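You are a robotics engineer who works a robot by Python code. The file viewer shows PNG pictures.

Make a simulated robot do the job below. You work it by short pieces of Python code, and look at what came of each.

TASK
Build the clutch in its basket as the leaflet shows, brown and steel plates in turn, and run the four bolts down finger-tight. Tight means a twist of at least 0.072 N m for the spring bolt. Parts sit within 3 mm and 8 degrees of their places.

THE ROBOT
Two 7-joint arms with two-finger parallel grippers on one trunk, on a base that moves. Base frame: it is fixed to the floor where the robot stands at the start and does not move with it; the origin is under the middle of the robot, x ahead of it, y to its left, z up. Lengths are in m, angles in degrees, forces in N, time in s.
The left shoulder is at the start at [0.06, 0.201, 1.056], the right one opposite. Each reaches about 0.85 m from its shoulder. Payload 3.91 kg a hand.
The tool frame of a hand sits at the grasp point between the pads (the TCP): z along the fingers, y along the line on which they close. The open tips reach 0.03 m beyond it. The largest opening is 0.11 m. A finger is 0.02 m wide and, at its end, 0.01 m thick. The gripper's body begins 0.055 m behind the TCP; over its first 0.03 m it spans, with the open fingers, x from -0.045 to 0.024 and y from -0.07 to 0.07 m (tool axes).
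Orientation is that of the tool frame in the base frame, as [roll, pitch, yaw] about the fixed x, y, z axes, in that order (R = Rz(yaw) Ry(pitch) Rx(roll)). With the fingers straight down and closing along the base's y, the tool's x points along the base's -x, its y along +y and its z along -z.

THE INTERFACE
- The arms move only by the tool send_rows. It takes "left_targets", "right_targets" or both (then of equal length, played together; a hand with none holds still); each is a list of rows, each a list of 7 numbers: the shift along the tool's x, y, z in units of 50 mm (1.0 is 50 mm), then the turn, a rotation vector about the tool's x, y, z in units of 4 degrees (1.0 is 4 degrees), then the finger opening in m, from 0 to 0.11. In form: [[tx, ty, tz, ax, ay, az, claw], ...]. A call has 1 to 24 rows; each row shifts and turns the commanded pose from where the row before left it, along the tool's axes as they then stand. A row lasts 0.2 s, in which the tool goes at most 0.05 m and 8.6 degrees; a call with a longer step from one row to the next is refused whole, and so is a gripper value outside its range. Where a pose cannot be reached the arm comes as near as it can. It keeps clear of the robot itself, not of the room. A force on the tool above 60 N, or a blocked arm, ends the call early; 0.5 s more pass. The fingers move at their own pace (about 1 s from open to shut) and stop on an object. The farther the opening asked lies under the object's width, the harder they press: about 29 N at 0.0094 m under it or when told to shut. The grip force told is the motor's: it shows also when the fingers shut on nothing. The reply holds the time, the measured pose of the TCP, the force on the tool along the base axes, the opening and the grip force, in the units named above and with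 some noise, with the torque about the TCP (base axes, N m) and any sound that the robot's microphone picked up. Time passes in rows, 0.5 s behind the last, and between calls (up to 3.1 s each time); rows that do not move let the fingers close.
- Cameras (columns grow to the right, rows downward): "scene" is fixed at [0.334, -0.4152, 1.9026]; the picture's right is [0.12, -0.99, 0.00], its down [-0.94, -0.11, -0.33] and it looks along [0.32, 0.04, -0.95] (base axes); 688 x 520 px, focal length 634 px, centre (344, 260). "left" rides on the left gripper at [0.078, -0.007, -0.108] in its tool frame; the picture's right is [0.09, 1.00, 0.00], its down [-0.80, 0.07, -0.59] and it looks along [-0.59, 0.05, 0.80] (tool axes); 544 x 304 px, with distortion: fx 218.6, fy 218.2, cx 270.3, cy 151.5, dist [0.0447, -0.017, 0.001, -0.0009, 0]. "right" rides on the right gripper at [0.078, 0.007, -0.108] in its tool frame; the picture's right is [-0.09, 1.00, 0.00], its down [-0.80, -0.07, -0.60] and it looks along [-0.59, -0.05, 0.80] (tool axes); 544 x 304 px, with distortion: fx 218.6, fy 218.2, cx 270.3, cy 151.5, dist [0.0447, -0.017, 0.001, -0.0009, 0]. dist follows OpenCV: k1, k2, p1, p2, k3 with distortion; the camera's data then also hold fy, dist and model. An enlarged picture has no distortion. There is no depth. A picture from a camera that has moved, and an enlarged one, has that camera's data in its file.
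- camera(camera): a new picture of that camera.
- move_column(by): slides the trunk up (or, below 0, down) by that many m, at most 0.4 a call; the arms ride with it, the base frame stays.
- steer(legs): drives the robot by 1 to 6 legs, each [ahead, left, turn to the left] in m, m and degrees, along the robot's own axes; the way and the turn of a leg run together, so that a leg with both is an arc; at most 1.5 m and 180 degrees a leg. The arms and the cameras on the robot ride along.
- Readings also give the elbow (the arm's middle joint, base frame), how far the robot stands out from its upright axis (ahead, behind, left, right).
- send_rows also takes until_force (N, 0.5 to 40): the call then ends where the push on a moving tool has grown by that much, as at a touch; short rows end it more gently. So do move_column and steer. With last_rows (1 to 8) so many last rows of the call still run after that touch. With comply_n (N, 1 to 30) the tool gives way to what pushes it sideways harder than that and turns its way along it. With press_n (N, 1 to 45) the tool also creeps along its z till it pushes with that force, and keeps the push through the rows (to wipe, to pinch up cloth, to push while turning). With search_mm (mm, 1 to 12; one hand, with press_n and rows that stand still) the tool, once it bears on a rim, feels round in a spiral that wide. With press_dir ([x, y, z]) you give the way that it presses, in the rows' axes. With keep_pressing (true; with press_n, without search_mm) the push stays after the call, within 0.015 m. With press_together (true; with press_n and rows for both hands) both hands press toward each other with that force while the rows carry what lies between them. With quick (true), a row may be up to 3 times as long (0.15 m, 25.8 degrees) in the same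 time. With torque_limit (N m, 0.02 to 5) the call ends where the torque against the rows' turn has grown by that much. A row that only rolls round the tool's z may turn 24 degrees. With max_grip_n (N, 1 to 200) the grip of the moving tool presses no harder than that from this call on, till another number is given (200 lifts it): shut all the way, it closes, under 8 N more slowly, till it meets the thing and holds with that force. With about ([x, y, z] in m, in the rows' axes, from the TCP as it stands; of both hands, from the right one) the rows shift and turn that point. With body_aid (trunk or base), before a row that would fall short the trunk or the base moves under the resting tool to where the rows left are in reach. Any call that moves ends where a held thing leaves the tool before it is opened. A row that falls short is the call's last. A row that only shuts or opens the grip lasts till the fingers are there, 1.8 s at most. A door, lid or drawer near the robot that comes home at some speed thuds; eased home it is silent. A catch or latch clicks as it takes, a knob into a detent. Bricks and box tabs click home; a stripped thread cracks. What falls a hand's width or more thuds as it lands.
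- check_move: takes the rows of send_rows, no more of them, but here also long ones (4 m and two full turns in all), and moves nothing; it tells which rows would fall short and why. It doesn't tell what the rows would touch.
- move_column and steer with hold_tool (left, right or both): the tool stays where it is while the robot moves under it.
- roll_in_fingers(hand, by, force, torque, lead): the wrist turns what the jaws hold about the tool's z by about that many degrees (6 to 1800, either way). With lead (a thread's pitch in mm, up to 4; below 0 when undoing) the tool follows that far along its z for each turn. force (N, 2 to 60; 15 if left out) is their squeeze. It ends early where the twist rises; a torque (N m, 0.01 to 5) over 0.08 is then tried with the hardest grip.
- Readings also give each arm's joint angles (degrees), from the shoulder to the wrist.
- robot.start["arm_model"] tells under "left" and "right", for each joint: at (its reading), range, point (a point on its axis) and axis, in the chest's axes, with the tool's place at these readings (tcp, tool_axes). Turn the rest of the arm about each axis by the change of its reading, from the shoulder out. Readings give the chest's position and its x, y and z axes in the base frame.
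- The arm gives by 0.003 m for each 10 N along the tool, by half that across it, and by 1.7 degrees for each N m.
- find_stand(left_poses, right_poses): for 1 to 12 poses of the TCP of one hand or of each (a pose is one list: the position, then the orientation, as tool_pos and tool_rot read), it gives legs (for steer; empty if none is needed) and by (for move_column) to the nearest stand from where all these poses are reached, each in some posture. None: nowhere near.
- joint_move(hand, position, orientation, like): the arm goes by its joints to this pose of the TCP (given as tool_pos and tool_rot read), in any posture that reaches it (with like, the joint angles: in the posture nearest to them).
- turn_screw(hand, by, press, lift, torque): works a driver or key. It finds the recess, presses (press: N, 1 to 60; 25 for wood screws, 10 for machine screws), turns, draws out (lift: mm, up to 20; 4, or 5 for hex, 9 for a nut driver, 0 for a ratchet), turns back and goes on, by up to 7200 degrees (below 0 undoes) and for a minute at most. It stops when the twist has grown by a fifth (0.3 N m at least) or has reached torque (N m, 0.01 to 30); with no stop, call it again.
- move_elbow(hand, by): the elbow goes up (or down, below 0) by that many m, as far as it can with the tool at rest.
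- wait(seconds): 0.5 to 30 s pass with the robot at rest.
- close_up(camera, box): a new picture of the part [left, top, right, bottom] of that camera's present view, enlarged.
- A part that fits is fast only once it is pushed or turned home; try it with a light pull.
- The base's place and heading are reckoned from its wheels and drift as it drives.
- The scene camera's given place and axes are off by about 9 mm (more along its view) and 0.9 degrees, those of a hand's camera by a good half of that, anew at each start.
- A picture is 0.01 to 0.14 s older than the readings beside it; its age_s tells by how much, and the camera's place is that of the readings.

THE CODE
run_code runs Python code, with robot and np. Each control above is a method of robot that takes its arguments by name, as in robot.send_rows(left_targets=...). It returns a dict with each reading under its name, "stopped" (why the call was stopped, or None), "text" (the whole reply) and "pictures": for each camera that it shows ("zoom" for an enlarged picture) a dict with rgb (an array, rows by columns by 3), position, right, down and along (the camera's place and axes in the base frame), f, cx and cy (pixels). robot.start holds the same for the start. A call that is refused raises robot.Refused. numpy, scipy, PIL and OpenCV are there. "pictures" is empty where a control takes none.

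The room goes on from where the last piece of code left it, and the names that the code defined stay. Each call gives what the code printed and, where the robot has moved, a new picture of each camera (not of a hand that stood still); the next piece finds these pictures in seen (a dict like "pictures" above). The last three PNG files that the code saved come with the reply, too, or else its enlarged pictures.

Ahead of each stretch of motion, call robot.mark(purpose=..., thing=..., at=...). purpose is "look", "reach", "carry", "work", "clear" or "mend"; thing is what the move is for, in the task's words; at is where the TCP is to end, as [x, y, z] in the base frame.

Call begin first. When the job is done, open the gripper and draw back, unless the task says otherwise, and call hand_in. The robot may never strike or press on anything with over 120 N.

Request:
begin()

```text
The code runs in /workdir/runs/start0.
t: 0.0
left_tool_pos: [0.4445, -0.0374, 1.0714]
left_tool_rot: [179.8, 0.0, -179.9]
left_force: [-0.8, 0.1, -0.2]
left_wrist_torque: [-0.03, -0.01, 0.0]
left_opening: 0.11
left_grasp_force: 0.0
left_joint angles: [-39.8, 37.8, -2.8, 78.9, -14.5, 76.2, 42.4]
left_elbow: [0.2186, 0.1656, 1.3513]
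right_tool_pos: [0.2859, -0.4286, 1.1355]
right_tool_rot: [179.9, 0.0, 179.9]
right_force: [0.9, -0.5, 0.1]
right_wrist_torque: [0.0, -0.04, -0.05]
right_opening: 0.11
right_grasp_force: 0.0
right_joint angles: [32.3, -10.4, 4.3, 97.8, -17.0, 83.1, -27.3]
right_elbow: [0.0084, -0.2837, 1.3777]
trunk travel left (down, up): [-0.5, 0.09]
robot x, y, heading: [-0.0019, -0.0001, 0.0]
stands out: [0.497, 0.287, 0.298, 0.498]
chest position: [0.0027, -0.0013, 1.0561]
chest axes: [[1.0, 0.0, -0.0013], [0.0, 1.0, 0.001], [0.0013, -0.001, 1.0]]
at 0 s; pictures: scene, right, left
```

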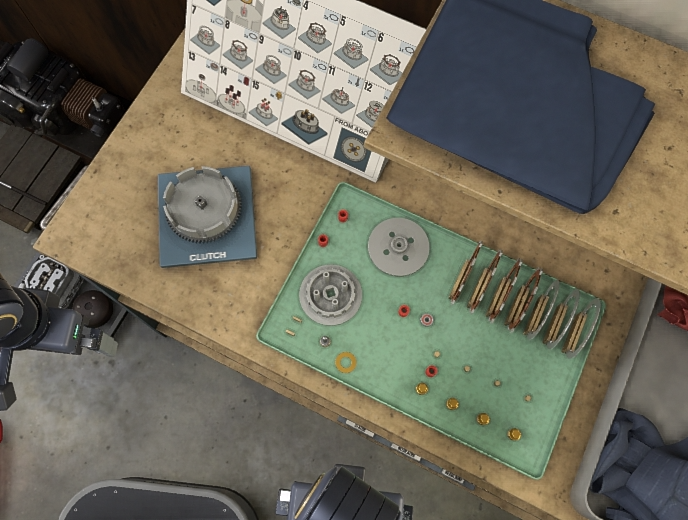

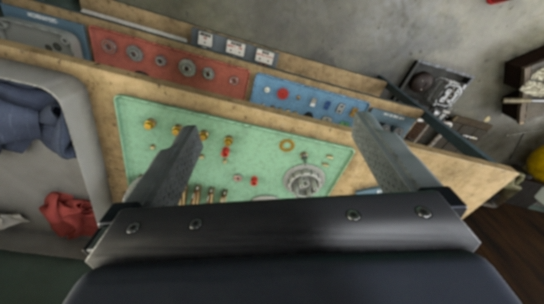

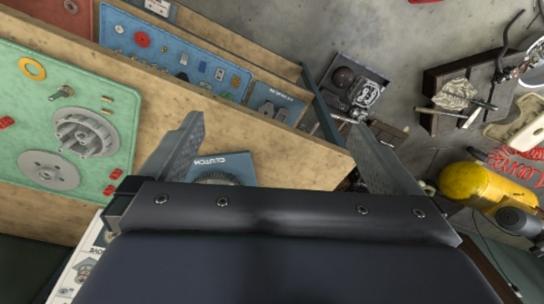

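```python
import numpy as np, cv2
from PIL import Image
print(robot.start.keys())
for k,v in robot.start['pictures'].items():
    print(k,{a:b for a,b in v.items() if a!='rgb'})
print(robot.start['arm_model'])
def cu(cam,box,name):
    r=robot.close_up(camera=cam,box=box)
    p=r['pictures']['zoom']
    Image.fromarray(p['rgb']).save(name)
    print(name,p['rgb'].shape,{a:b for a,b in p.items() if a!='rgb'})
    return p
z1=cu('scene',[175,0,430,190],'leaf.png')
z2=cu('scene',[250,180,450,390],'parts1.png')
z3=cu('scene',[400,230,620,480],'parts2.png')
```

```text
dict_keys(['stopped', 'text', 't', 'left_tool_pos', 'left_tool_rot', 'left_force', 'left_wrist_torque', 'left_opening', 'left_grasp_force', 'left_joint angles', 'left_elbow', 'right_tool_pos', 'right_tool_rot', 'right_force', 'right_wrist_torque', 'right_opening', 'right_grasp_force', 'right_joint angles', 'right_elbow', 'trunk travel left (down, up)', 'robot x, y, heading', 'stands out', 'chest position', 'chest axes', 'pictures', 'arm_model'])
scene {'position': array([ 0.334 , -0.4152,  1.9026]), 'right': array([ 0.1215, -0.9926,  0.    ]), 'down': array([-0.9382, -0.1149, -0.3265]), 'along': array([ 0.3241,  0.0397, -0.9452]), 'f': 633.6, 'cx': 344.0, 'cy': 260.0, 'age_s': 0.07}
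right {'position': array([ 0.2081, -0.4214,  1.243 ]), 'right': array([0.0887, 0.9961, 0.0015]), 'down': array([ 0.8006, -0.0722,  0.5948]), 'along': array([ 0.5925, -0.0516, -0.8038]), 'f': 218.6, 'cx': 270.3, 'cy': 151.5, 'fy': 218.2, 'dist': array([ 0.0447, -0.017 ,  0.001 , -0.0009,  0.    ]), 'model': 'radial', 'age_s': 0.052}
left {'position': array([ 0.3665, -0.0441,  1.1805]), 'right': array([-0.0884,  0.9961,  0.0013]), 'down': array([0.8008, 0.0703, 0.5948]), 'along': array([ 0.5924,  0.0536, -0.8039]), 'f': 218.6, 'cx': 270.3, 'cy': 151.5, 'fy': 218.2, 'dist': array([ 0.0447, -0.017 ,  0.001 , -0.0009,  0.    ]), 'model': 'radial', 'age_s': 0.032}
{'left': {'at': [-39.81, 37.81, -2.84, 78.86, -14.51, 76.24, 42.45], 'range': [[-129.0, 129.0], [-84.0, 118.0], [-147.0, 147.0], [2.0, 152.0], [-164.0, 164.0], [-115.0, 115.0], [-172.0, 172.0]], 'point': [[0.0589, 0.1471, -0.151], [0.0587, 0.2024, 0.0001], [0.1063, 0.1926, 0.0891], [0.2174, 0.1697, 0.2967], [0.289, 0.1042, 0.2731], [0.4412, -0.0349, 0.223], [0.4413, -0.035, 0.153]], 'axis': [[-0.0012, 0.3438, 0.9391], [0.6407, 0.7213, -0.2633], [-0.4698, 0.097, -0.8775], [0.6098, 0.7544, -0.2431], [-0.7171, 0.6557, 0.2362], [0.6749, 0.7379, 0.0004], [-0.0015, 0.0009, 1.0]], 'slides': [False, False, False, False, False, False, False], 'tcp': [0.4415, -0.0351, 0.018], 'tool_axes': [[-1.0, 0.0, -0.0015], [0.0, 1.0, -0.0009], [0.0015, -0.0009, -1.0]]}, 'right': {'at': [32.26, -10.35, 4.34, 97.85, -16.96, 83.1, -27.26], 'range': [[-129.0, 129.0], [-84.0, 118.0], [-147.0, 147.0], [2.0, 152.0], [-164.0, 164.0], [-115.0, 115.0], [-172.0, 172.0]], 'point': [[0.0588, -0.1453, -0.1507], [0.0587, -0.2004, 0.0005], [0.0431, -0.2254, 0.0975], [0.0069, -0.2836, 0.324], [0.095, -0.329, 0.3121], [0.2822, -0.4256, 0.287], [0.2824, -0.4256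, 0.217]], 'axis': [[0.0012, 0.342, -0.9397], [0.5334, 0.7946, 0.2899], [-0.1532, -0.2463, 0.957], [0.469, 0.8343, 0.2898], [0.8826, -0.455, -0.1184], [0.4582, 0.8888, 0.0001], [0.0016, -0.0007, -1.0]], 'slides': [False, False, False, False, False, False, False], 'tcp': [0.2826, -0.4257, 0.082], 'tool_axes': [[-1.0, 0.0001, -0.0016], [0.0001, 1.0, -0.0007], [0.0016, -0.0007, -1.0]]}}
leaf.png (520, 688, 3) {'position': array([ 0.334 , -0.4152,  1.9026]), 'right': array([ 0.1215, -0.9926,  0.    ]), 'down': array([-0.9382, -0.1149, -0.3265]), 'along': array([ 0.3241,  0.0397, -0.9452]), 'f': 1709.6, 'cx': 456.0, 'cy': 701.5, 'age_s': 0.07}
parts1.png (520, 688, 3) {'position': array([ 0.334 , -0.4152,  1.9026]), 'right': array([ 0.1215, -0.9926,  0.    ]), 'down': array([-0.9382, -0.1149, -0.3265]), 'along': array([ 0.3241,  0.0397, -0.9452]), 'f': 1569.0, 'cx': 329.1, 'cy': 198.1, 'age_s': 0.07}
parts2.png (520, 688, 3) {'position': array([ 0.334 , -0.4152,  1.9026]), 'right': array([ 0.1215, -0.9926,  0.    ]), 'down': array([-0.9382, -0.1149, -0.3265]), 'along': array([ 0.3241,  0.0397, -0.9452]), 'f': 1318.0, 'cx': -1.3, 'cy': 62.4, 'age_s': 0.07}
at 0 s; pictures: leaf.png, parts1.png, parts2.png
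```

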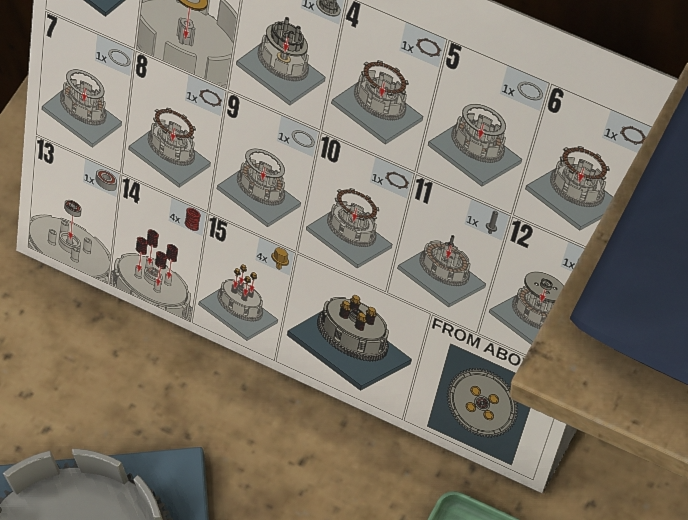

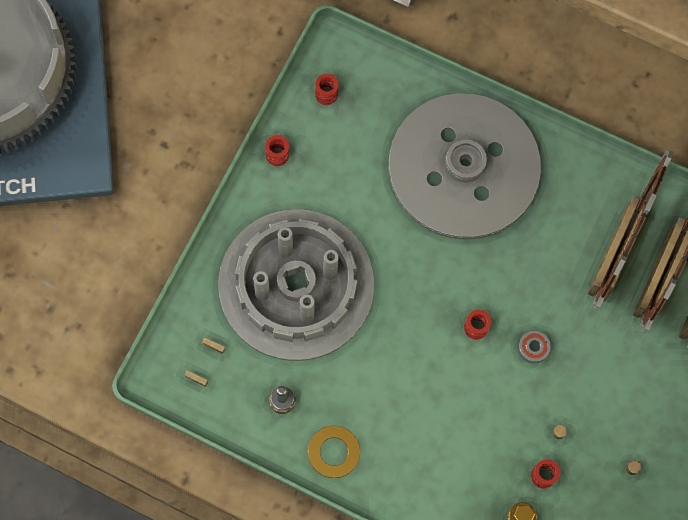

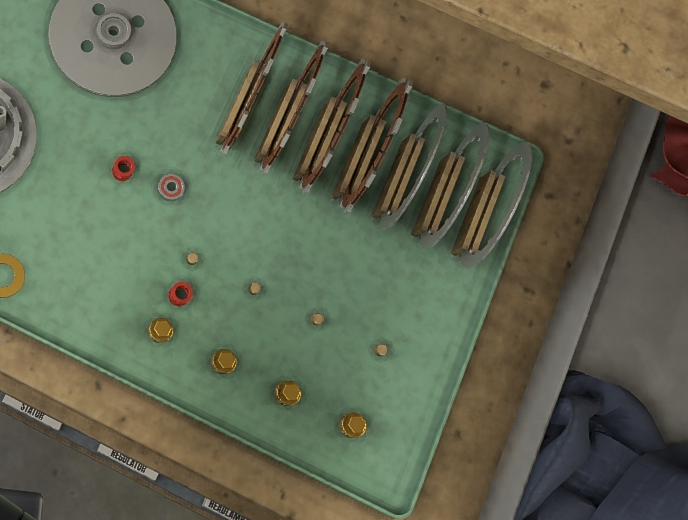

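```python
z1=cu('scene',[180,0,295,87],'l1.png')
z2=cu('scene',[285,0,400,87],'l2.png')
z3=cu('scene',[180,45,295,132],'l3.png')
```

```text
l1.png (520, 688, 3) {'position': array([ 0.334 , -0.4152,  1.9026]), 'right': array([ 0.1215, -0.9926,  0.    ]), 'down': array([-0.9382, -0.1149, -0.3265]), 'along': array([ 0.3241,  0.0397, -0.9452]), 'f': 3787.3, 'cx': 980.6, 'cy': 1554.0, 'age_s': 0.07}
l2.png (520, 688, 3) {'position': array([ 0.334 , -0.4152,  1.9026]), 'right': array([ 0.1215, -0.9926,  0.    ]), 'down': array([-0.9382, -0.1149, -0.3265]), 'along': array([ 0.3241,  0.0397, -0.9452]), 'f': 3787.3, 'cx': 353.0, 'cy': 1554.0, 'age_s': 0.07}
l3.png (520, 688, 3) {'position': array([ 0.334 , -0.4152,  1.9026]), 'right': array([ 0.1215, -0.9926,  0.    ]), 'down': array([-0.9382, -0.1149, -0.3265]), 'along': array([ 0.3241,  0.0397, -0.9452]), 'f': 3787.3, 'cx': 980.6, 'cy': 1285.1, 'age_s': 0.07}
at 0 s; pictures: l1.png, l2.png, l3.png
```

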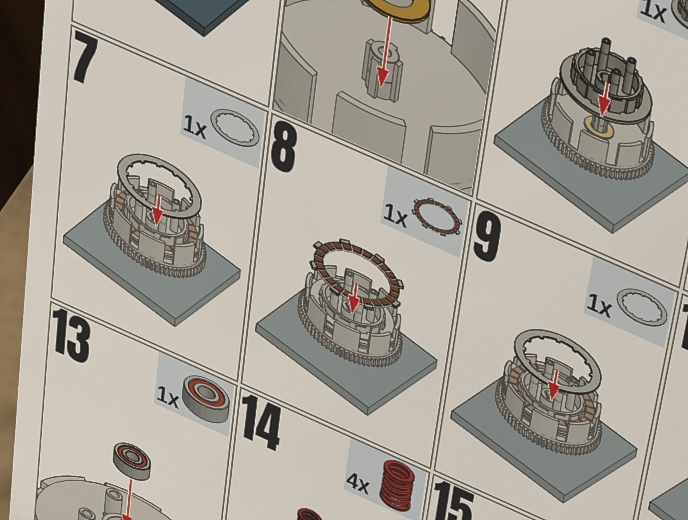

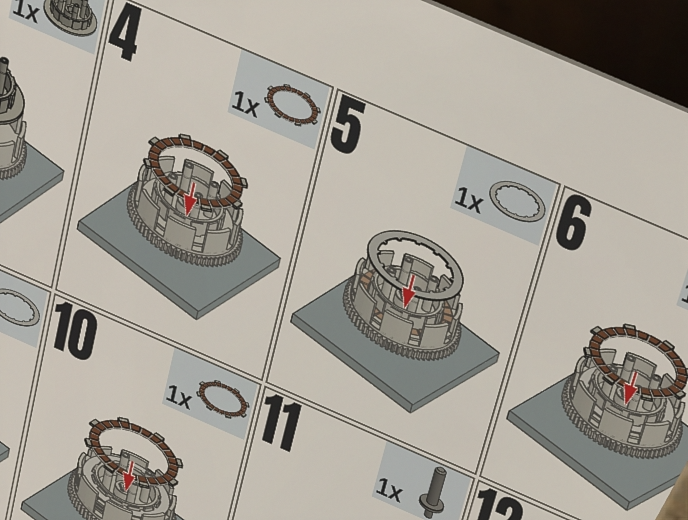

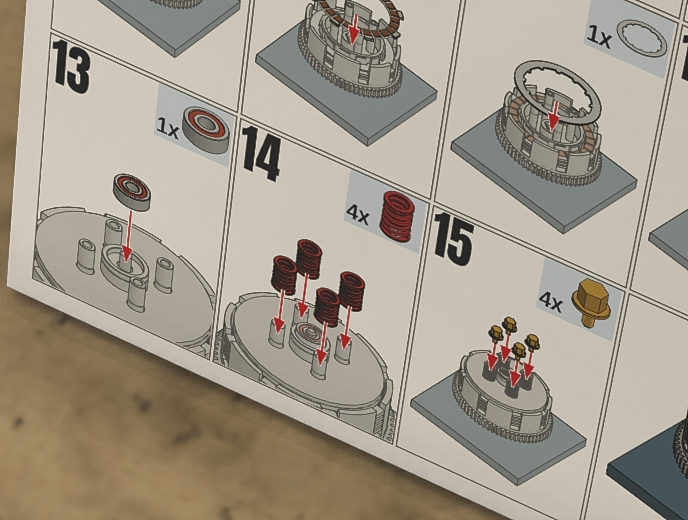

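```python
z1=cu('scene',[275,55,390,142],'l4.png')
z2=cu('scene',[275,100,390,187],'l5.png')
z3=cu('scene',[145,160,265,250],'b1.png')
```

```text
l4.png (520, 688, 3) {'position': array([ 0.334 , -0.4152,  1.9026]), 'right': array([ 0.1215, -0.9926,  0.    ]), 'down': array([-0.9382, -0.1149, -0.3265]), 'along': array([ 0.3241,  0.0397, -0.9452]), 'f': 3787.3, 'cx': 412.7, 'cy': 1225.3, 'age_s': 0.07}
l5.png (520, 688, 3) {'position': array([ 0.334 , -0.4152,  1.9026]), 'right': array([ 0.1215, -0.9926,  0.    ]), 'down': array([-0.9382, -0.1149, -0.3265]), 'along': array([ 0.3241,  0.0397, -0.9452]), 'f': 3787.3, 'cx': 412.7, 'cy': 956.3, 'age_s': 0.07}
b1.png (520, 688, 3) {'position': array([ 0.334 , -0.4152,  1.9026]), 'right': array([ 0.1215, -0.9926,  0.    ]), 'down': array([-0.9382, -0.1149, -0.3265]), 'along': array([ 0.3241,  0.0397, -0.9452]), 'f': 3632.9, 'cx': 1140.9, 'cy': 575.3, 'age_s': 0.07}
at 0 s; pictures: l4.png, l5.png, b1.png
```

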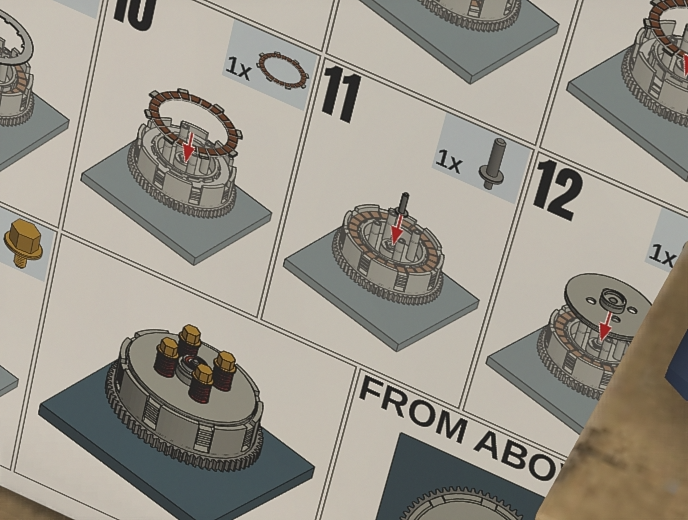

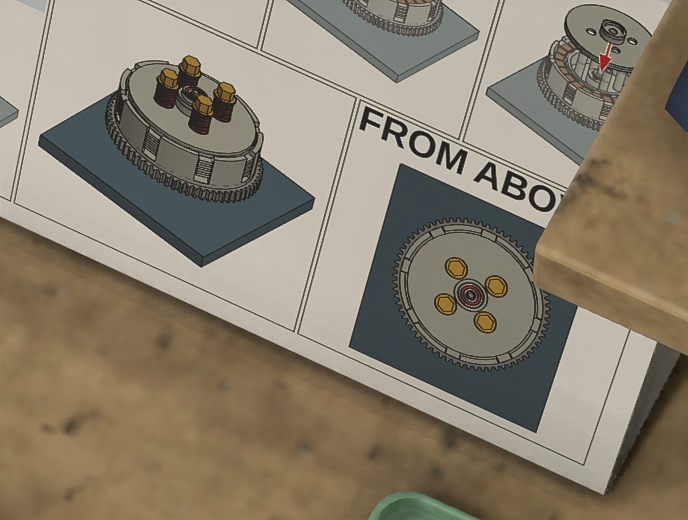

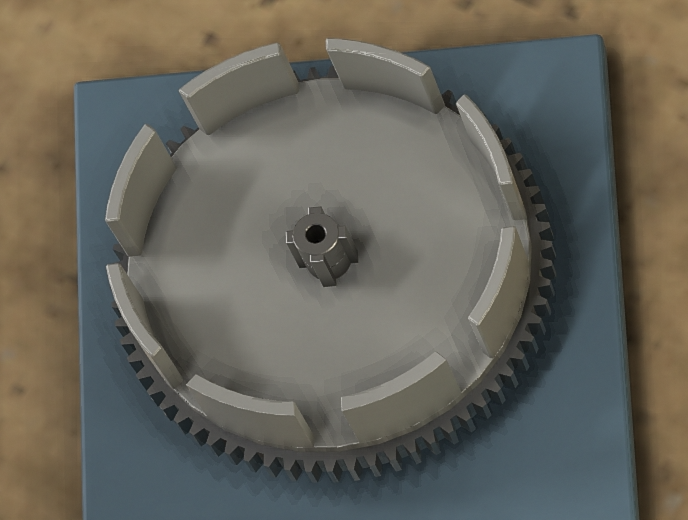

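```python
z1=cu('scene',[272,250,387,337],'p1.png')
z2=cu('scene',[272,300,387,387],'p2.png')
z3=cu('scene',[440,235,555,335],'p3.png')
```

```text
p1.png (520, 688, 3) {'position': array([ 0.334 , -0.4152,  1.9026]), 'right': array([ 0.1215, -0.9926,  0.    ]), 'down': array([-0.9382, -0.1149, -0.3265]), 'along': array([ 0.3241,  0.0397, -0.9452]), 'f': 3787.3, 'cx': 430.7, 'cy': 59.8, 'age_s': 0.07}
p2.png (520, 688, 3) {'position': array([ 0.334 , -0.4152,  1.9026]), 'right': array([ 0.1215, -0.9926,  0.    ]), 'down': array([-0.9382, -0.1149, -0.3265]), 'along': array([ 0.3241,  0.0397, -0.9452]), 'f': 3787.3, 'cx': 430.7, 'cy': -239.1, 'age_s': 0.07}
p3.png (520, 688, 3) {'position': array([ 0.334 , -0.4152,  1.9026]), 'right': array([ 0.1215, -0.9926,  0.    ]), 'down': array([-0.9382, -0.1149, -0.3265]), 'along': array([ 0.3241,  0.0397, -0.9452]), 'f': 3294.9, 'cx': -454.2, 'cy': 130.0, 'age_s': 0.07}
at 0 s; pictures: p1.png, p2.png, p3.png
```

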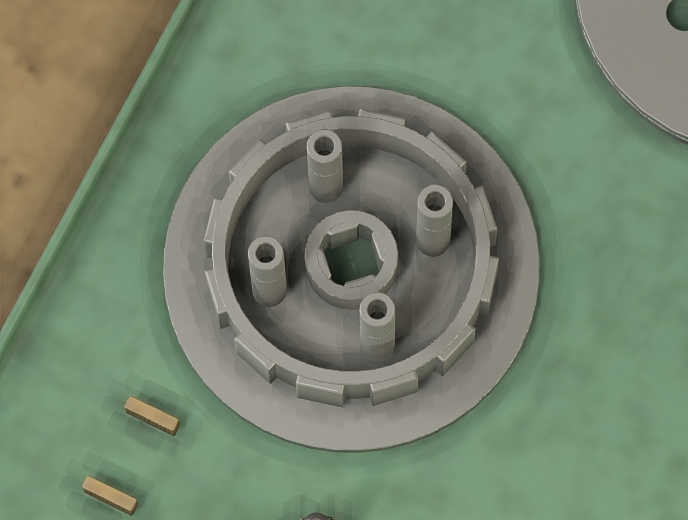

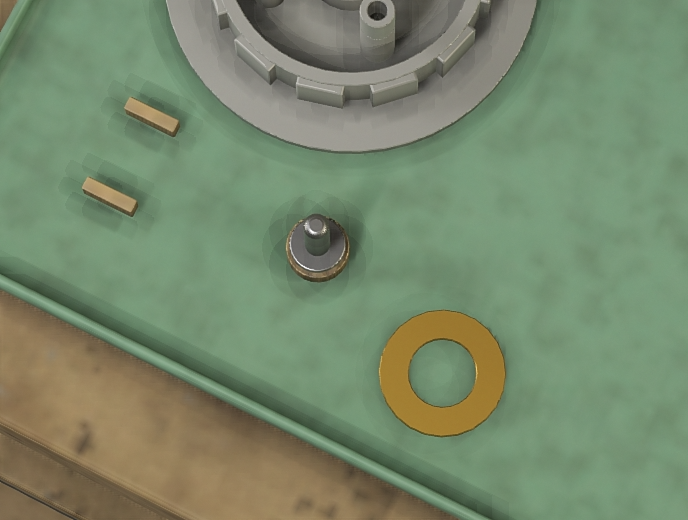

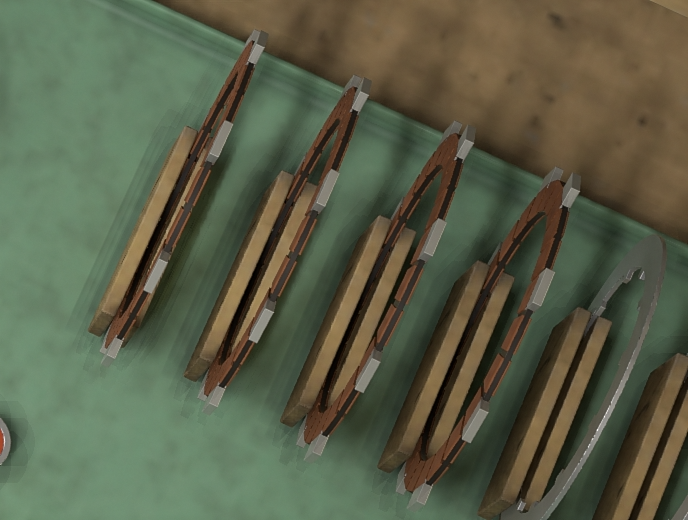

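```python
import pickle, os
from scipy.spatial.transform import Rotation as Rot
np.set_printoptions(precision=4,suppress=True,linewidth=150)
LOG={}
def cu(cam,box,name,quiet=True):
    r=robot.close_up(camera=cam,box=[int(round(b)) for b in box])
    p=r['pictures']['zoom']
    Image.fromarray(p['rgb']).save(name+'.png')
    p=dict(p); p['cam']=cam; p['read']={k:v for k,v in r.items() if k not in('pictures','text')}
    LOG[name]=p
    if not quiet: print(r['text'])
    return p
a=cu('left',[0,40,160,210],'hl1',False)
b=cu('right',[220,110,360,210],'hr1')
c=cu('right',[110,100,250,210],'hr2')
print(a['read'])
```

```text
1.83 times; it has an f, cx and cy of its own
{'stopped': None, '1.83 times; it has an f, cx and cy of its own': ''}
at 0 s; pictures: hl1.png, hr1.png, hr2.png
```

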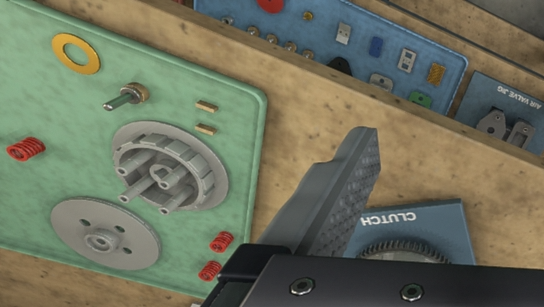

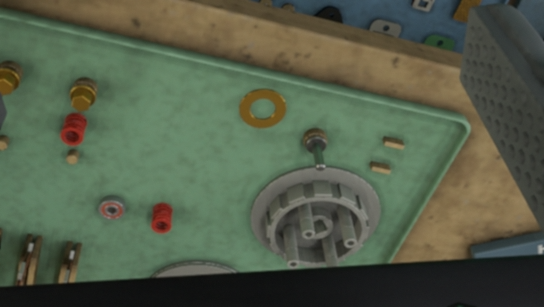

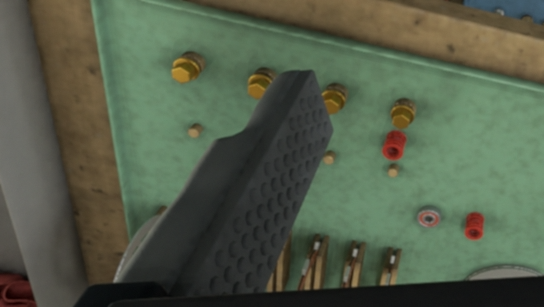

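```python
def ray(p,u,v):
    if 'dist' in p and p.get('dist') is not None:
        K=np.array([[p['f'],0,p['cx']],[0,p['fy'],p['cy']],[0,0,1.]])
        x,y=cv2.undistortPoints(np.array([[[u,v]]],float),K,np.array(p['dist']))[0,0]
    else:
        x,y=(u-p['cx'])/p['f'],(v-p['cy'])/p.get('fy',p['f'])
    d=np.array(p['along'])+x*np.array(p['right'])+y*np.array(p['down'])
    return np.array(p['position']),d/np.linalg.norm(d)
def tri(*obs):
    A=np.zeros((3,3));b=np.zeros(3);R=[]
    for p,u,v in obs:
        o,d=ray(p,u,v);M=np.eye(3)-np.outer(d,d);A+=M;b+=M@o;R.append((o,M))
    X=np.linalg.solve(A,b)
    return X,[round(float(np.linalg.norm(M@(X-o)))*1000,1) for o,M in R]
def onz(p,u,v,z):
    o,d=ray(p,u,v);return o+d*(z-o[2])/d[2]
def proj(p,X):
    X=np.atleast_2d(X)-np.array(p['position'])
    x=X@np.array(p['right']);y=X@np.array(p['down']);z=X@np.array(p['along'])
    x=x/z;y=y/z
    if 'dist' in p and p.get('dist') is not None:
        k1,k2,p1,p2,k3=p['dist'];r2=x*x+y*y;s=1+k1*r2+k2*r2*r2
        x,y=x*s+2*p1*x*y+p2*(r2+2*x*x),y*s+p1*(r2+2*y*y)+2*p2*x*y
    return np.stack([p['cx']+p['f']*x,p['cy']+p.get('fy',p['f'])*y],-1)
print({k:v for k,v in a.items() if k!='rgb'})
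S=robot.start['pictures']['scene']
P2=z2;P1=z1;P3=z3
print('washer',tri((P2,442,373),(a,76,53),(b,262,108)))
print('washer',tri((a,76,53),(b,262,108)))
print('pusher top',tri((P2,316,224),(a,106,107),(b,321,166)))
print('bar1',tri((P2,152,114),(a,205,129),(b,380,168)))
print('bar2',tri((P2,110,194),(a,207,106),(b,394,143)))
print('bearing',tri((S,427,319.5),(b,112,210)))
print('post',tri((P1,323,146),(a,163,211),(b,349,243)))
```

```text
{'position': array([ 0.3665, -0.0441,  1.1805]), 'right': array([-0.0884,  0.9961,  0.0013]), 'down': array([0.8008, 0.0703, 0.5948]), 'along': array([ 0.5924,  0.0536, -0.8039]), 'f': 400.6, 'cx': 499.2, 'cy': 201.3, 'age_s': 0.032, 'cam': 'left', 'read': {'stopped': None, '1.83 times; it has an f, cx and cy of its own': ''}}
washer (array([ 0.5114, -0.4036,  0.8173]), [13.2, 7.8, 6.3])
washer (array([ 0.5056, -0.4083,  0.8169]), [1.1, 1.1])
pusher top (array([ 0.5425, -0.3639,  0.8548]), [12.8, 8.1, 5.4])
bar1 (array([ 0.576 , -0.3111,  0.8218]), [13.2, 9.0, 4.9])
bar2 (array([ 0.5513, -0.3017,  0.8211]), [12.7, 8.8, 4.7])
bearing (array([ 0.6148, -0.5373,  0.8062]), [8.8, 8.8])
post (array([ 0.6455, -0.348 ,  0.8561]), [17.0, 12.4, 18.0])
at 0 s; pictures: none, as the robot has not moved
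```

```python
def ortho(p,z,x0,x1,y0,y1,res,grid=None):
    xs=np.arange(x1,x0,-res);ys=np.arange(y1,y0,-res)
    X,Y=np.meshgrid(xs,ys,indexing='ij')
    uv=proj(p,np.stack([X.ravel(),Y.ravel(),np.full(X.size,z)],1)).reshape(X.shape+(2,)).astype(np.float32)
    im=cv2.remap(p['rgb'],uv[...,0]-0.5,uv[...,1]-0.5,cv2.INTER_CUBIC)
    if grid:
        for x in np.arange(np.ceil(x0/grid)*grid,x1,grid):
            r=int((x1-x)/res);cv2.line(im,(0,r),(im.shape[1],r),(255,255,0),1);cv2.putText(im,'%.2f'%x,(2,r-2),0,0.4,(255,255,0))
        for y in np.arange(np.ceil(y0/grid)*grid,y1,grid):
            r=int((y1-y)/res);cv2.line(im,(r,0),(r,im.shape[0]),(255,255,0),1);cv2.putText(im,'%.2f'%y,(r+2,12),0,0.4,(255,255,0))
    return im
Image.fromarray(ortho(S,0.815,0.1,1.3,-1.1,0.4,0.0015,0.1)).save('o.png')
for n,uv in dict(edgeL=(35,247),edgeR=(585,520),trayNL=(258,338),trayNR=(541,479),trayFL=(341,182),trayFR=(607,299),basket=(203,207),hub=(331,296),pp=(399,246),washer=(346,362),bolt4=(515,435)).items():
    print(n,onz(S,*uv,0.815))
for z in (1.0,1.1,1.2,1.3):
    print(z,onz(S,366,143,z),onz(S,688,285,z))
Image.fromarray(cv2.resize(robot.start['pictures']['left']['rgb'],None,fx=2,fy=2,interpolation=cv2.INTER_CUBIC)).save('l.png')
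Image.fromarray(cv2.resize(robot.start['pictures']['right']['rgb'],None,fx=2,fy=2,interpolation=cv2.INTER_CUBIC)).save('r.png')
```

```text
edgeL [0.6632 0.1945 0.815 ]
edgeR [ 0.3192 -0.8032  0.815 ]
trayNL [ 0.546  -0.2383  0.815 ]
trayNR [ 0.3726 -0.7325  0.815 ]
trayFL [ 0.8616 -0.3448  0.815 ]
trayFR [ 0.6909 -0.8427  0.815 ]
basket [ 0.779 -0.095  0.815]
hub [ 0.6368 -0.3548  0.815 ]
pp [ 0.7461 -0.4661  0.815 ]
washer [ 0.5231 -0.3955  0.815 ]
bolt4 [ 0.4367 -0.6882  0.815 ]
1.0 [ 0.8456 -0.3882  1.    ] [ 0.6666 -0.8898  1.    ]
1.1 [ 0.7889 -0.3912  1.1   ] [ 0.6298 -0.8372  1.1   ]
1.2 [ 0.7322 -0.3942  1.2   ] [ 0.5929 -0.7846  1.2   ]
1.3 [ 0.6756 -0.3972  1.3   ] [ 0.5561 -0.732   1.3   ]
at 0 s; pictures: o.png, l.png, r.png
```

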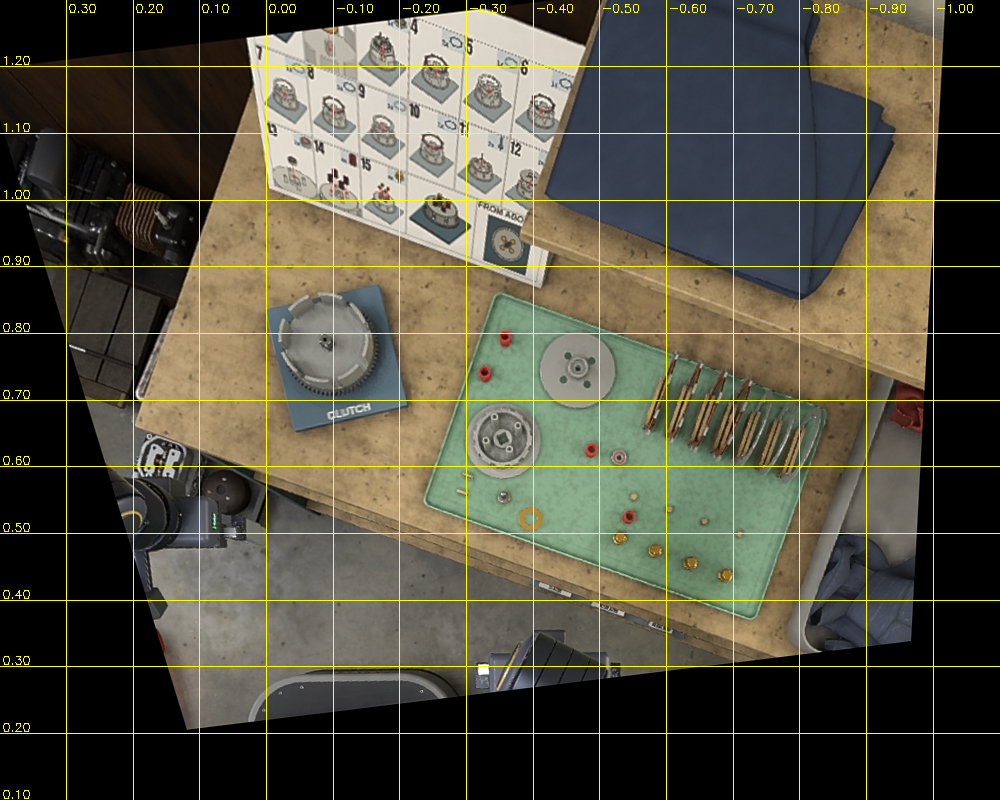

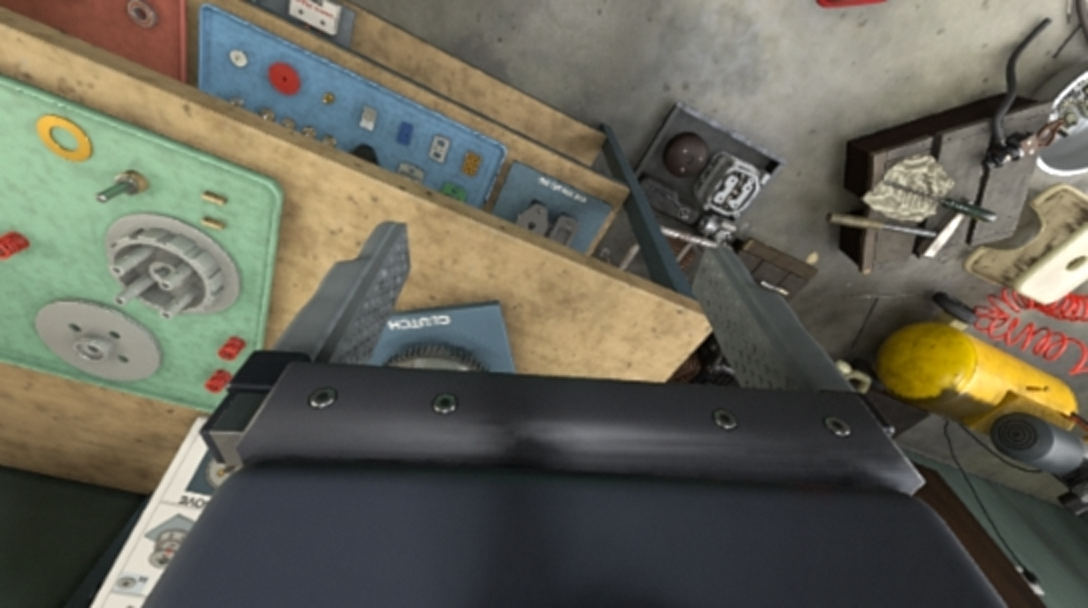

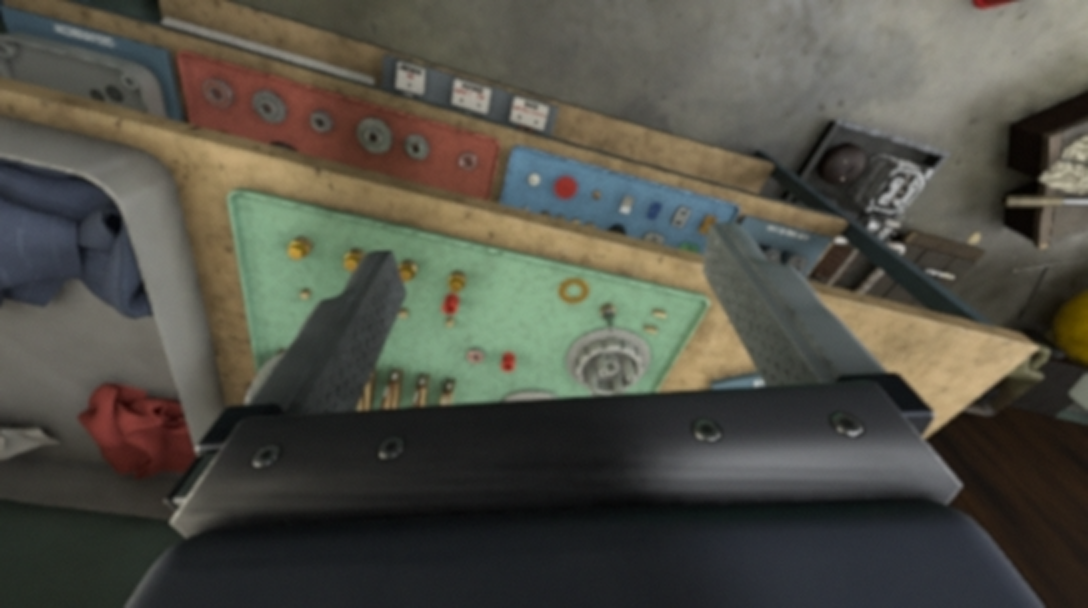

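```python
th=np.radians(-19.0); nA=np.array([np.cos(th),np.sin(th),0]); nB=np.array([-np.sin(th),np.cos(th),0])
def ab(X): return np.array([X@nA,X@nB,X[2]])
L0=robot.start['pictures']['left'];R0=robot.start['pictures']['right']
print('far edge',ab(onz(L0,2,234,0.81)),ab(onz(L0,67,246,0.81)))
print('near edge',ab(onz(L0,355,160,0.81)),ab(onz(L0,50,42,0.81)), ab(onz(R0,50,59,0.81)), ab(onz(R0,400,146,0.81)))
print('scene near edge', ab(onz(S,35,247,0.81)), ab(onz(S,500,488,0.81)))
for z in (1.0,1.1,1.15,1.2,1.25,1.3):
    print(z,'shelf front',ab(onz(S,366,143,z)),'back',ab(onz(S,600,28,z)))
for z in (0.15,0.2,0.3,0.4): print('base',z,onz(S,150,480,z),onz(S,60,518,z),onz(S,255,518,z))
s1=cu('scene',[430,0,688,195],'s1'); s2=cu('scene',[0,260,260,520],'s2'); s3=cu('scene',[520,230,688,520],'s3')
```

```text
far edge [ 1.1769 -0.3773  0.81  ] [ 1.1736 -0.2177  0.81  ]
near edge [0.5573 0.3663 0.81  ] [ 0.5579 -0.1958  0.81  ] [ 0.5358 -0.6951  0.81  ] [0.5544 0.0444 0.81  ]
scene near edge [0.5643 0.403  0.81  ] [ 0.5493 -0.5175  0.81  ]
1.0 shelf front [ 0.9259 -0.0918  1.    ] back [ 1.3055 -0.3588  1.    ]
1.1 shelf front [ 0.8733 -0.113   1.1   ] back [ 1.2108 -0.3505  1.1   ]
1.15 shelf front [ 0.847  -0.1237  1.15  ] back [ 1.1634 -0.3463  1.15  ]
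1.2 shelf front [ 0.8207 -0.1343  1.2   ] back [ 1.1161 -0.3422  1.2   ]
1.25 shelf front [ 0.7944 -0.145   1.25  ] back [ 1.0688 -0.338   1.25  ]
1.3 shelf front [ 0.7681 -0.1556  1.3   ] back [ 1.0214 -0.3339  1.3   ]
base 0.15 [0.2697 0.0877 0.15  ] [0.1513 0.2965 0.15  ] [ 0.2121 -0.2001  0.15  ]
base 0.2 [0.2715 0.0733 0.2   ] [0.1565 0.2762 0.2   ] [ 0.2156 -0.2062  0.2   ]
base 0.3 [0.2752 0.0446 0.3   ] [0.1669 0.2356 0.3   ] [ 0.2225 -0.2185  0.3   ]
base 0.4 [0.2788 0.0159 0.4   ] [0.1774 0.195  0.4   ] [ 0.2295 -0.2308  0.4   ]
at 0 s; pictures: s1.png, s2.png, s3.png
```

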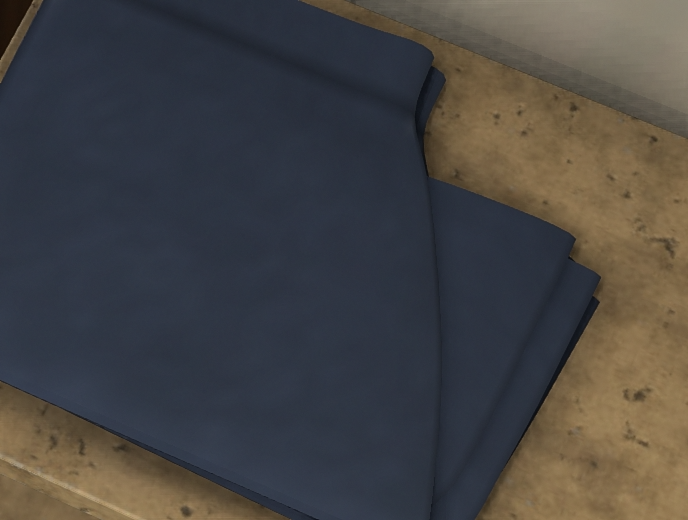

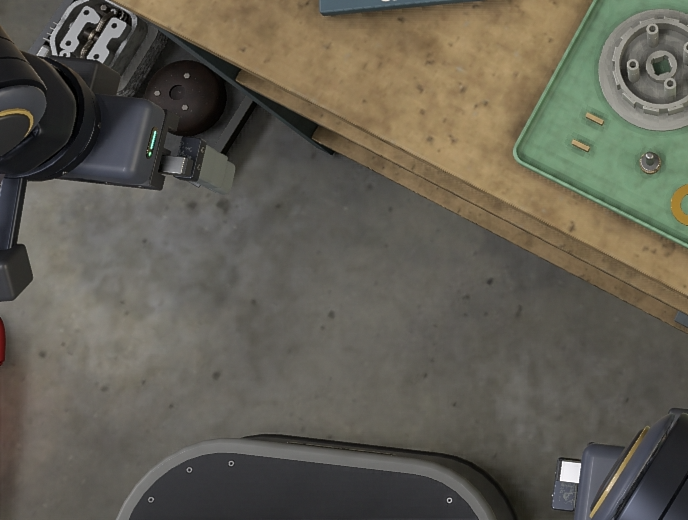

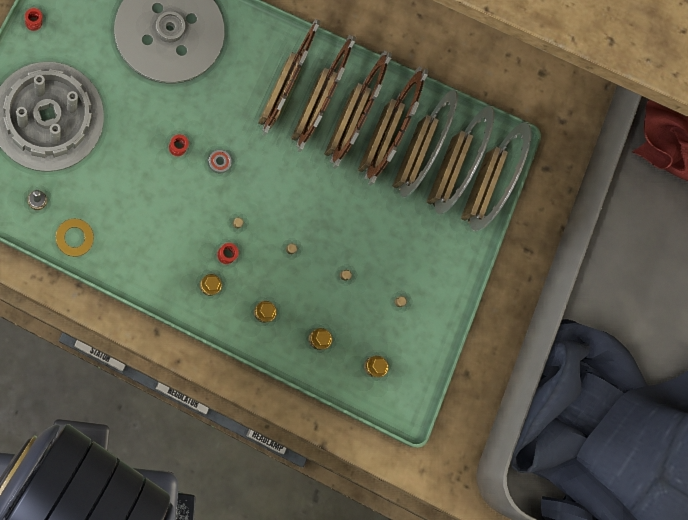

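```python
f1=cu('left',[110,100,260,190],'f1'); f2=cu('left',[310,110,460,200],'f2'); f3=cu('scene',[0,270,130,420],'f3')
```

```text
at 0 s; pictures: f1.png, f2.png, f3.png
```

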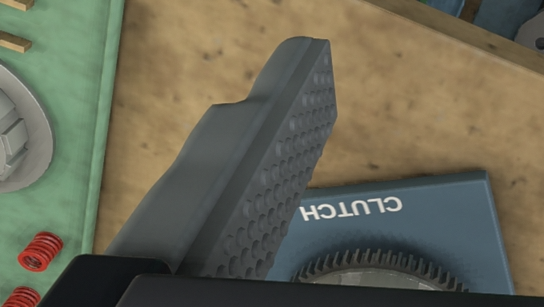

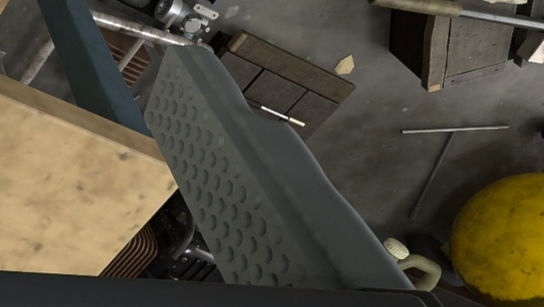

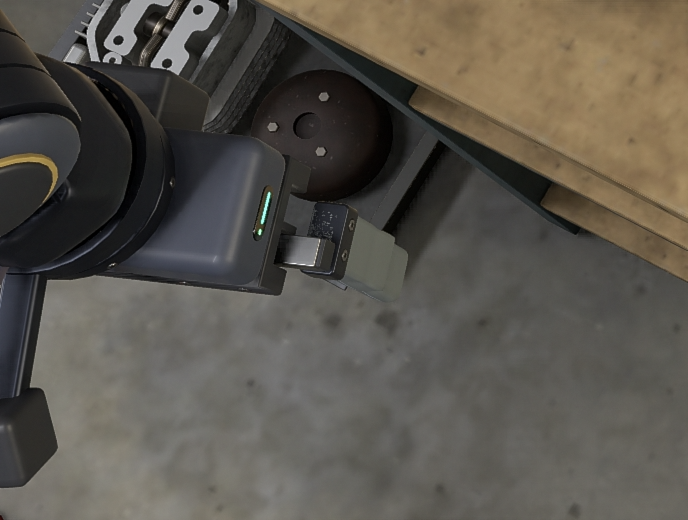

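```python
q1=cu('scene',[345,205,460,292],'q1'); q2=cu('scene',[380,290,495,410],'q2'); q3=cu('scene',[510,275,625,362],'q3')
```

```text
at 0 s; pictures: q1.png, q2.png, q3.png
```

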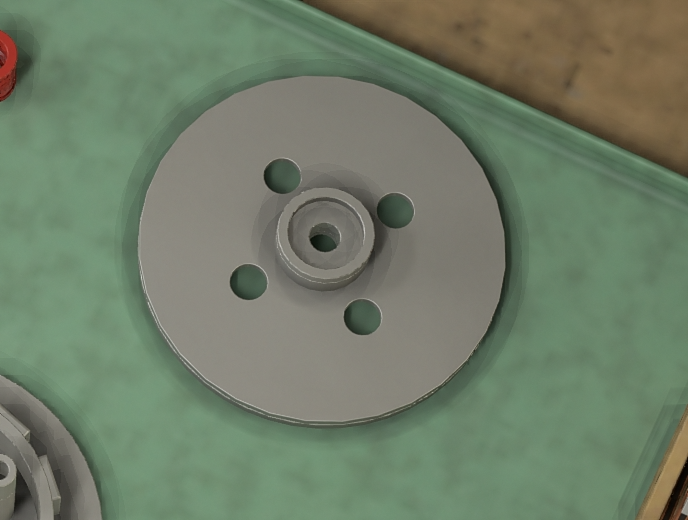

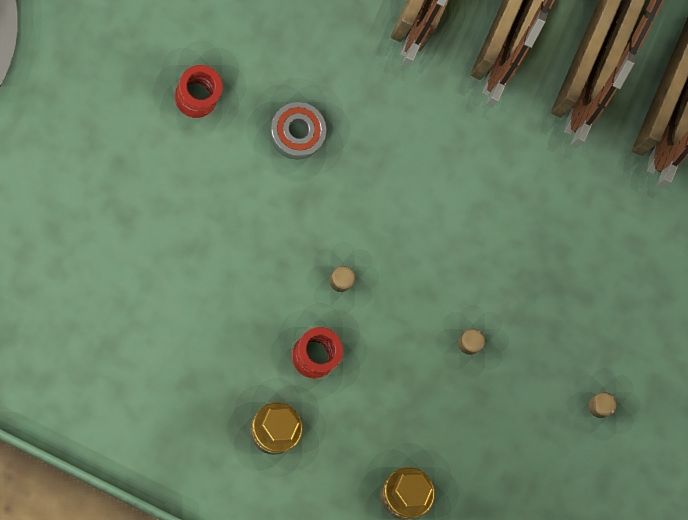

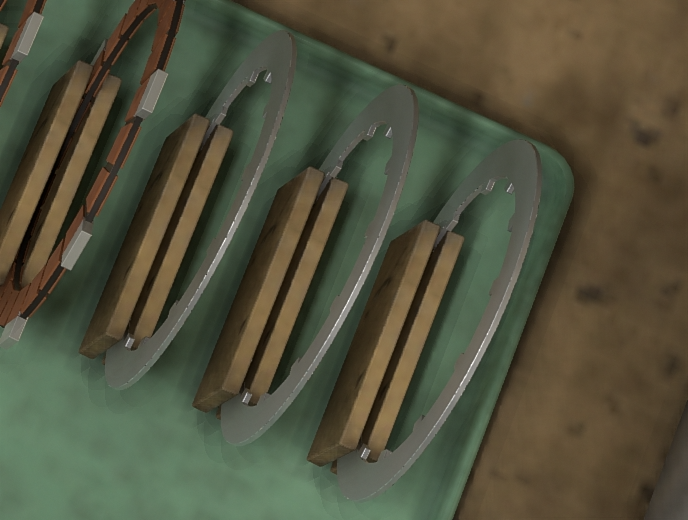

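```python
def Rrpy(r): return Rot.from_euler('xyz',r,degrees=True).as_matrix()
st=robot.start
RL=Rrpy(st['left_tool_rot']);pL=np.array(st['left_tool_pos'])
def toolray(p,u,v,R,t):
    o,d=ray(p,u,v);return R.T@(o-t),R.T@d
def hit(o,d,ax,val): return o+d*(val-o[ax])/d[ax]
print(toolray(f1,0,0,RL,pL)[0])
for uv in [(329,39),(338,115),(198,277),(266,277)]:
    print('pad-',uv,hit(*toolray(f1,*uv,RL,pL),1,-0.055)*1000)
for uv in [(169,44),(144,114),(232,284),(300,287)]:
    print('pad+',uv,hit(*toolray(f2,*uv,RL,pL),1,0.055)*1000)
for uv in [(305,37),(290,39),(278,47),(248,96),(240,102),(214,105),(176,160),(106,254)]:
    print('back-',uv,hit(*toolray(f1,*uv,RL,pL),0,0.010)*1000)
for uv in [(192,44),(212,50),(250,108),(285,122),(334,190),(410,280)]:
    print('back+',uv,hit(*toolray(f2,*uv,RL,pL),0,0.010)*1000)
print(st['text'])
```

```text
[ 0.078  -0.0062 -0.1091]
pad- (329, 39) [ -7.8972 -55.      56.8761]
pad- (338, 115) [-30.3177 -55.      57.8388]
pad- (198, 277) [ -8.2128 -55.     -25.2738]
pad- (266, 277) [-30.7798 -55.      -2.1625]
pad+ (169, 44) [11.2145 55.     20.4617]
pad+ (144, 114) [-5.5859 55.     20.5781]
pad+ (232, 284) [ -4.3743  55.     -28.2829]
pad+ (300, 287) [  8.2879  55.     -40.4689]
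back- (305, 37) [ 10.     -49.4139  22.3352]
back- (290, 39) [ 10.     -51.8912  21.0293]
back- (278, 47) [ 10.     -53.0864  17.4648]
back- (248, 96) [ 10.     -52.6753  -0.5165]
back- (240, 102) [ 10.     -53.3023  -2.5651]
back- (214, 105) [ 10.     -56.9822  -4.0615]
back- (176, 160) [ 10.     -56.7751 -19.6361]
back- (106, 254) [ 10.     -57.0939 -40.0292]
back+ (192, 44) [10.     61.0927 23.6063]
back+ (212, 50) [10.     64.5464 21.7071]
back+ (250, 108) [10.     64.031   0.9134]
back+ (285, 122) [10.     68.7849 -2.8112]
back+ (334, 190) [ 10.      68.5221 -21.0745]
back+ (410, 280) [ 10.      69.8825 -39.5695]
t: 0.0
left_tool_pos: [0.4445, -0.0374, 1.0714]
left_tool_rot: [179.8, 0.0, -179.9]
left_force: [-0.8, 0.1, -0.2]
left_wrist_torque: [-0.03, -0.01, 0.0]
left_opening: 0.11
left_grasp_force: 0.0
left_joint angles: [-39.8, 37.8, -2.8, 78.9, -14.5, 76.2, 42.4]
left_elbow: [0.2186, 0.1656, 1.3513]
right_tool_pos: [0.2859, -0.4286, 1.1355]
right_tool_rot: [179.9, 0.0, 179.9]
right_force: [0.9, -0.5, 0.1]
right_wrist_torque: [0.0, -0.04, -0.05]
right_opening: 0.11
right_grasp_force: 0.0
right_joint angles: [32.3, -10.4, 4.3, 97.8, -17.0, 83.1, -27.3]
right_elbow: [0.0084, -0.2837, 1.3777]
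trunk travel left (down, up): [-0.5, 0.09]
robot x, y, heading: [-0.0019, -0.0001, 0.0]
stands out: [0.497, 0.287, 0.298, 0.498]
chest position: [0.0027, -0.0013, 1.0561]
chest axes: [[1.0, 0.0, -0.0013], [0.0, 1.0, 0.001], [0.0013, -0.001, 1.0]]
at 0 s; pictures: none, as the robot has not moved
```

```python
import time
def mosaic(cam,box,zoom,name=None):
    W,H=(688,520) if cam=='scene' else (544,304)
    f0,cx0,cy0=(633.6,344.,260.) if cam=='scene' else (218.6,270.3,151.5)
    tw,thh=W/zoom,H/zoom
    nx=max(1,int(np.ceil((box[2]-box[0]-tw)/(tw*0.88)))+1);ny=max(1,int(np.ceil((box[3]-box[1]-thh)/(thh*0.88)))+1)
    tiles=[]
    for j in range(ny):
        for i in range(nx):
            l=box[0]+((box[2]-box[0]-tw)*i/(nx-1) if nx>1 else (box[2]-box[0]-tw)/2)
            t=box[1]+((box[3]-box[1]-thh)*j/(ny-1) if ny>1 else (box[3]-box[1]-thh)/2)
            l=min(max(l,0),W-tw);t=min(max(t,0),H-thh)
            tiles.append(robot.close_up(camera=cam,box=[float(l),float(t),float(l+tw),float(t+thh)])['pictures']['zoom'])
    f=f0*zoom
    x0=min((0-p['cx'])/p['f'] for p in tiles);x1=max((W-p['cx'])/p['f'] for p in tiles)
    y0=min((0-p['cy'])/p['f'] for p in tiles);y1=max((H-p['cy'])/p['f'] for p in tiles)
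    w,h=int((x1-x0)*f),int((y1-y0)*f);cx,cy=-x0*f,-y0*f
    acc=np.zeros((h,w,3),np.float32);wt=np.zeros((h,w),np.float32)
    wy=np.minimum(np.arange(H)+.5,H-np.arange(H)-.5);wx=np.minimum(np.arange(W)+.5,W-np.arange(W)-.5)
    w0=(np.clip(wy[:,None]/12,0,1)*np.clip(wx[None,:]/12,0,1)).astype(np.float32)**2
    for p in tiles:
        s=f/p['f']   # pixel centres at +0.5
        M=np.array([[s,0,cx-0.5+s*(0.5-p['cx'])],[0,s,cy-0.5+s*(0.5-p['cy'])]])
        ww=cv2.warpAffine(w0,M,(w,h));im=cv2.warpAffine(p['rgb'].astype(np.float32),M,(w,h),flags=cv2.INTER_CUBIC,borderMode=cv2.BORDER_REPLICATE)
        acc+=im*ww[...,None];wt+=ww
    out={k:np.mean([np.array(p[k]) for p in tiles],0) for k in('position','right','down','along')}
    out.update(rgb=np.clip(acc/np.maximum(wt,1e-9)[...,None],0,255).astype(np.uint8),f=f,cx=cx,cy=cy,cam=cam,
               tiles=[{k:v for k,v in p.items() if k!='rgb'} for p in tiles])
    if name: LOG[name]=out
    return out
def save(im,name): Image.fromarray(im['rgb'] if isinstance(im,dict) else im).save(name+'.png')
t0=time.time()
m=mosaic('left',[0,0,544,304],3,'L0');print(time.time()-t0,m['rgb'].shape,len(m['tiles']))
for t in m['tiles'][:5]: print(t)
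save(m,'m')
```

```text
14.27290654182434 (897, 1599, 3) 16
{'position': array([ 0.3665, -0.0441,  1.1805]), 'right': array([-0.0884,  0.9961,  0.0013]), 'down': array([0.8008, 0.0703, 0.5948]), 'along': array([ 0.5924,  0.0536, -0.8039]), 'f': 673.1, 'cx': 811.8, 'cy': 458.4, 'age_s': 0.032}
{'position': array([ 0.3665, -0.0441,  1.1805]), 'right': array([-0.0884,  0.9961,  0.0013]), 'down': array([0.8008, 0.0703, 0.5948]), 'along': array([ 0.5924,  0.0536, -0.8039]), 'f': 666.6, 'cx': 446.9, 'cy': 456.8, 'age_s': 0.032}
{'position': array([ 0.3665, -0.0441,  1.1805]), 'right': array([-0.0884,  0.9961,  0.0013]), 'down': array([0.8008, 0.0703, 0.5948]), 'along': array([ 0.5924,  0.0536, -0.8039]), 'f': 665.4, 'cx': 86.2, 'cy': 456.4, 'age_s': 0.032}
{'position': array([ 0.3665, -0.0441,  1.1805]), 'right': array([-0.0884,  0.9961,  0.0013]), 'down': array([0.8008, 0.0703, 0.5948]), 'along': array([ 0.5924,  0.0536, -0.8039]), 'f': 666.6, 'cx': -277.0, 'cy': 456.8, 'age_s': 0.032}
{'position': array([ 0.3665, -0.0441,  1.1805]), 'right': array([-0.0884,  0.9961,  0.0013]), 'down': array([0.8008, 0.0703, 0.5948]), 'along': array([ 0.5924,  0.0536, -0.8039]), 'f': 669.4, 'cx': 807.9, 'cy': 254.4, 'age_s': 0.032}
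at 0 s; pictures: m.png
```

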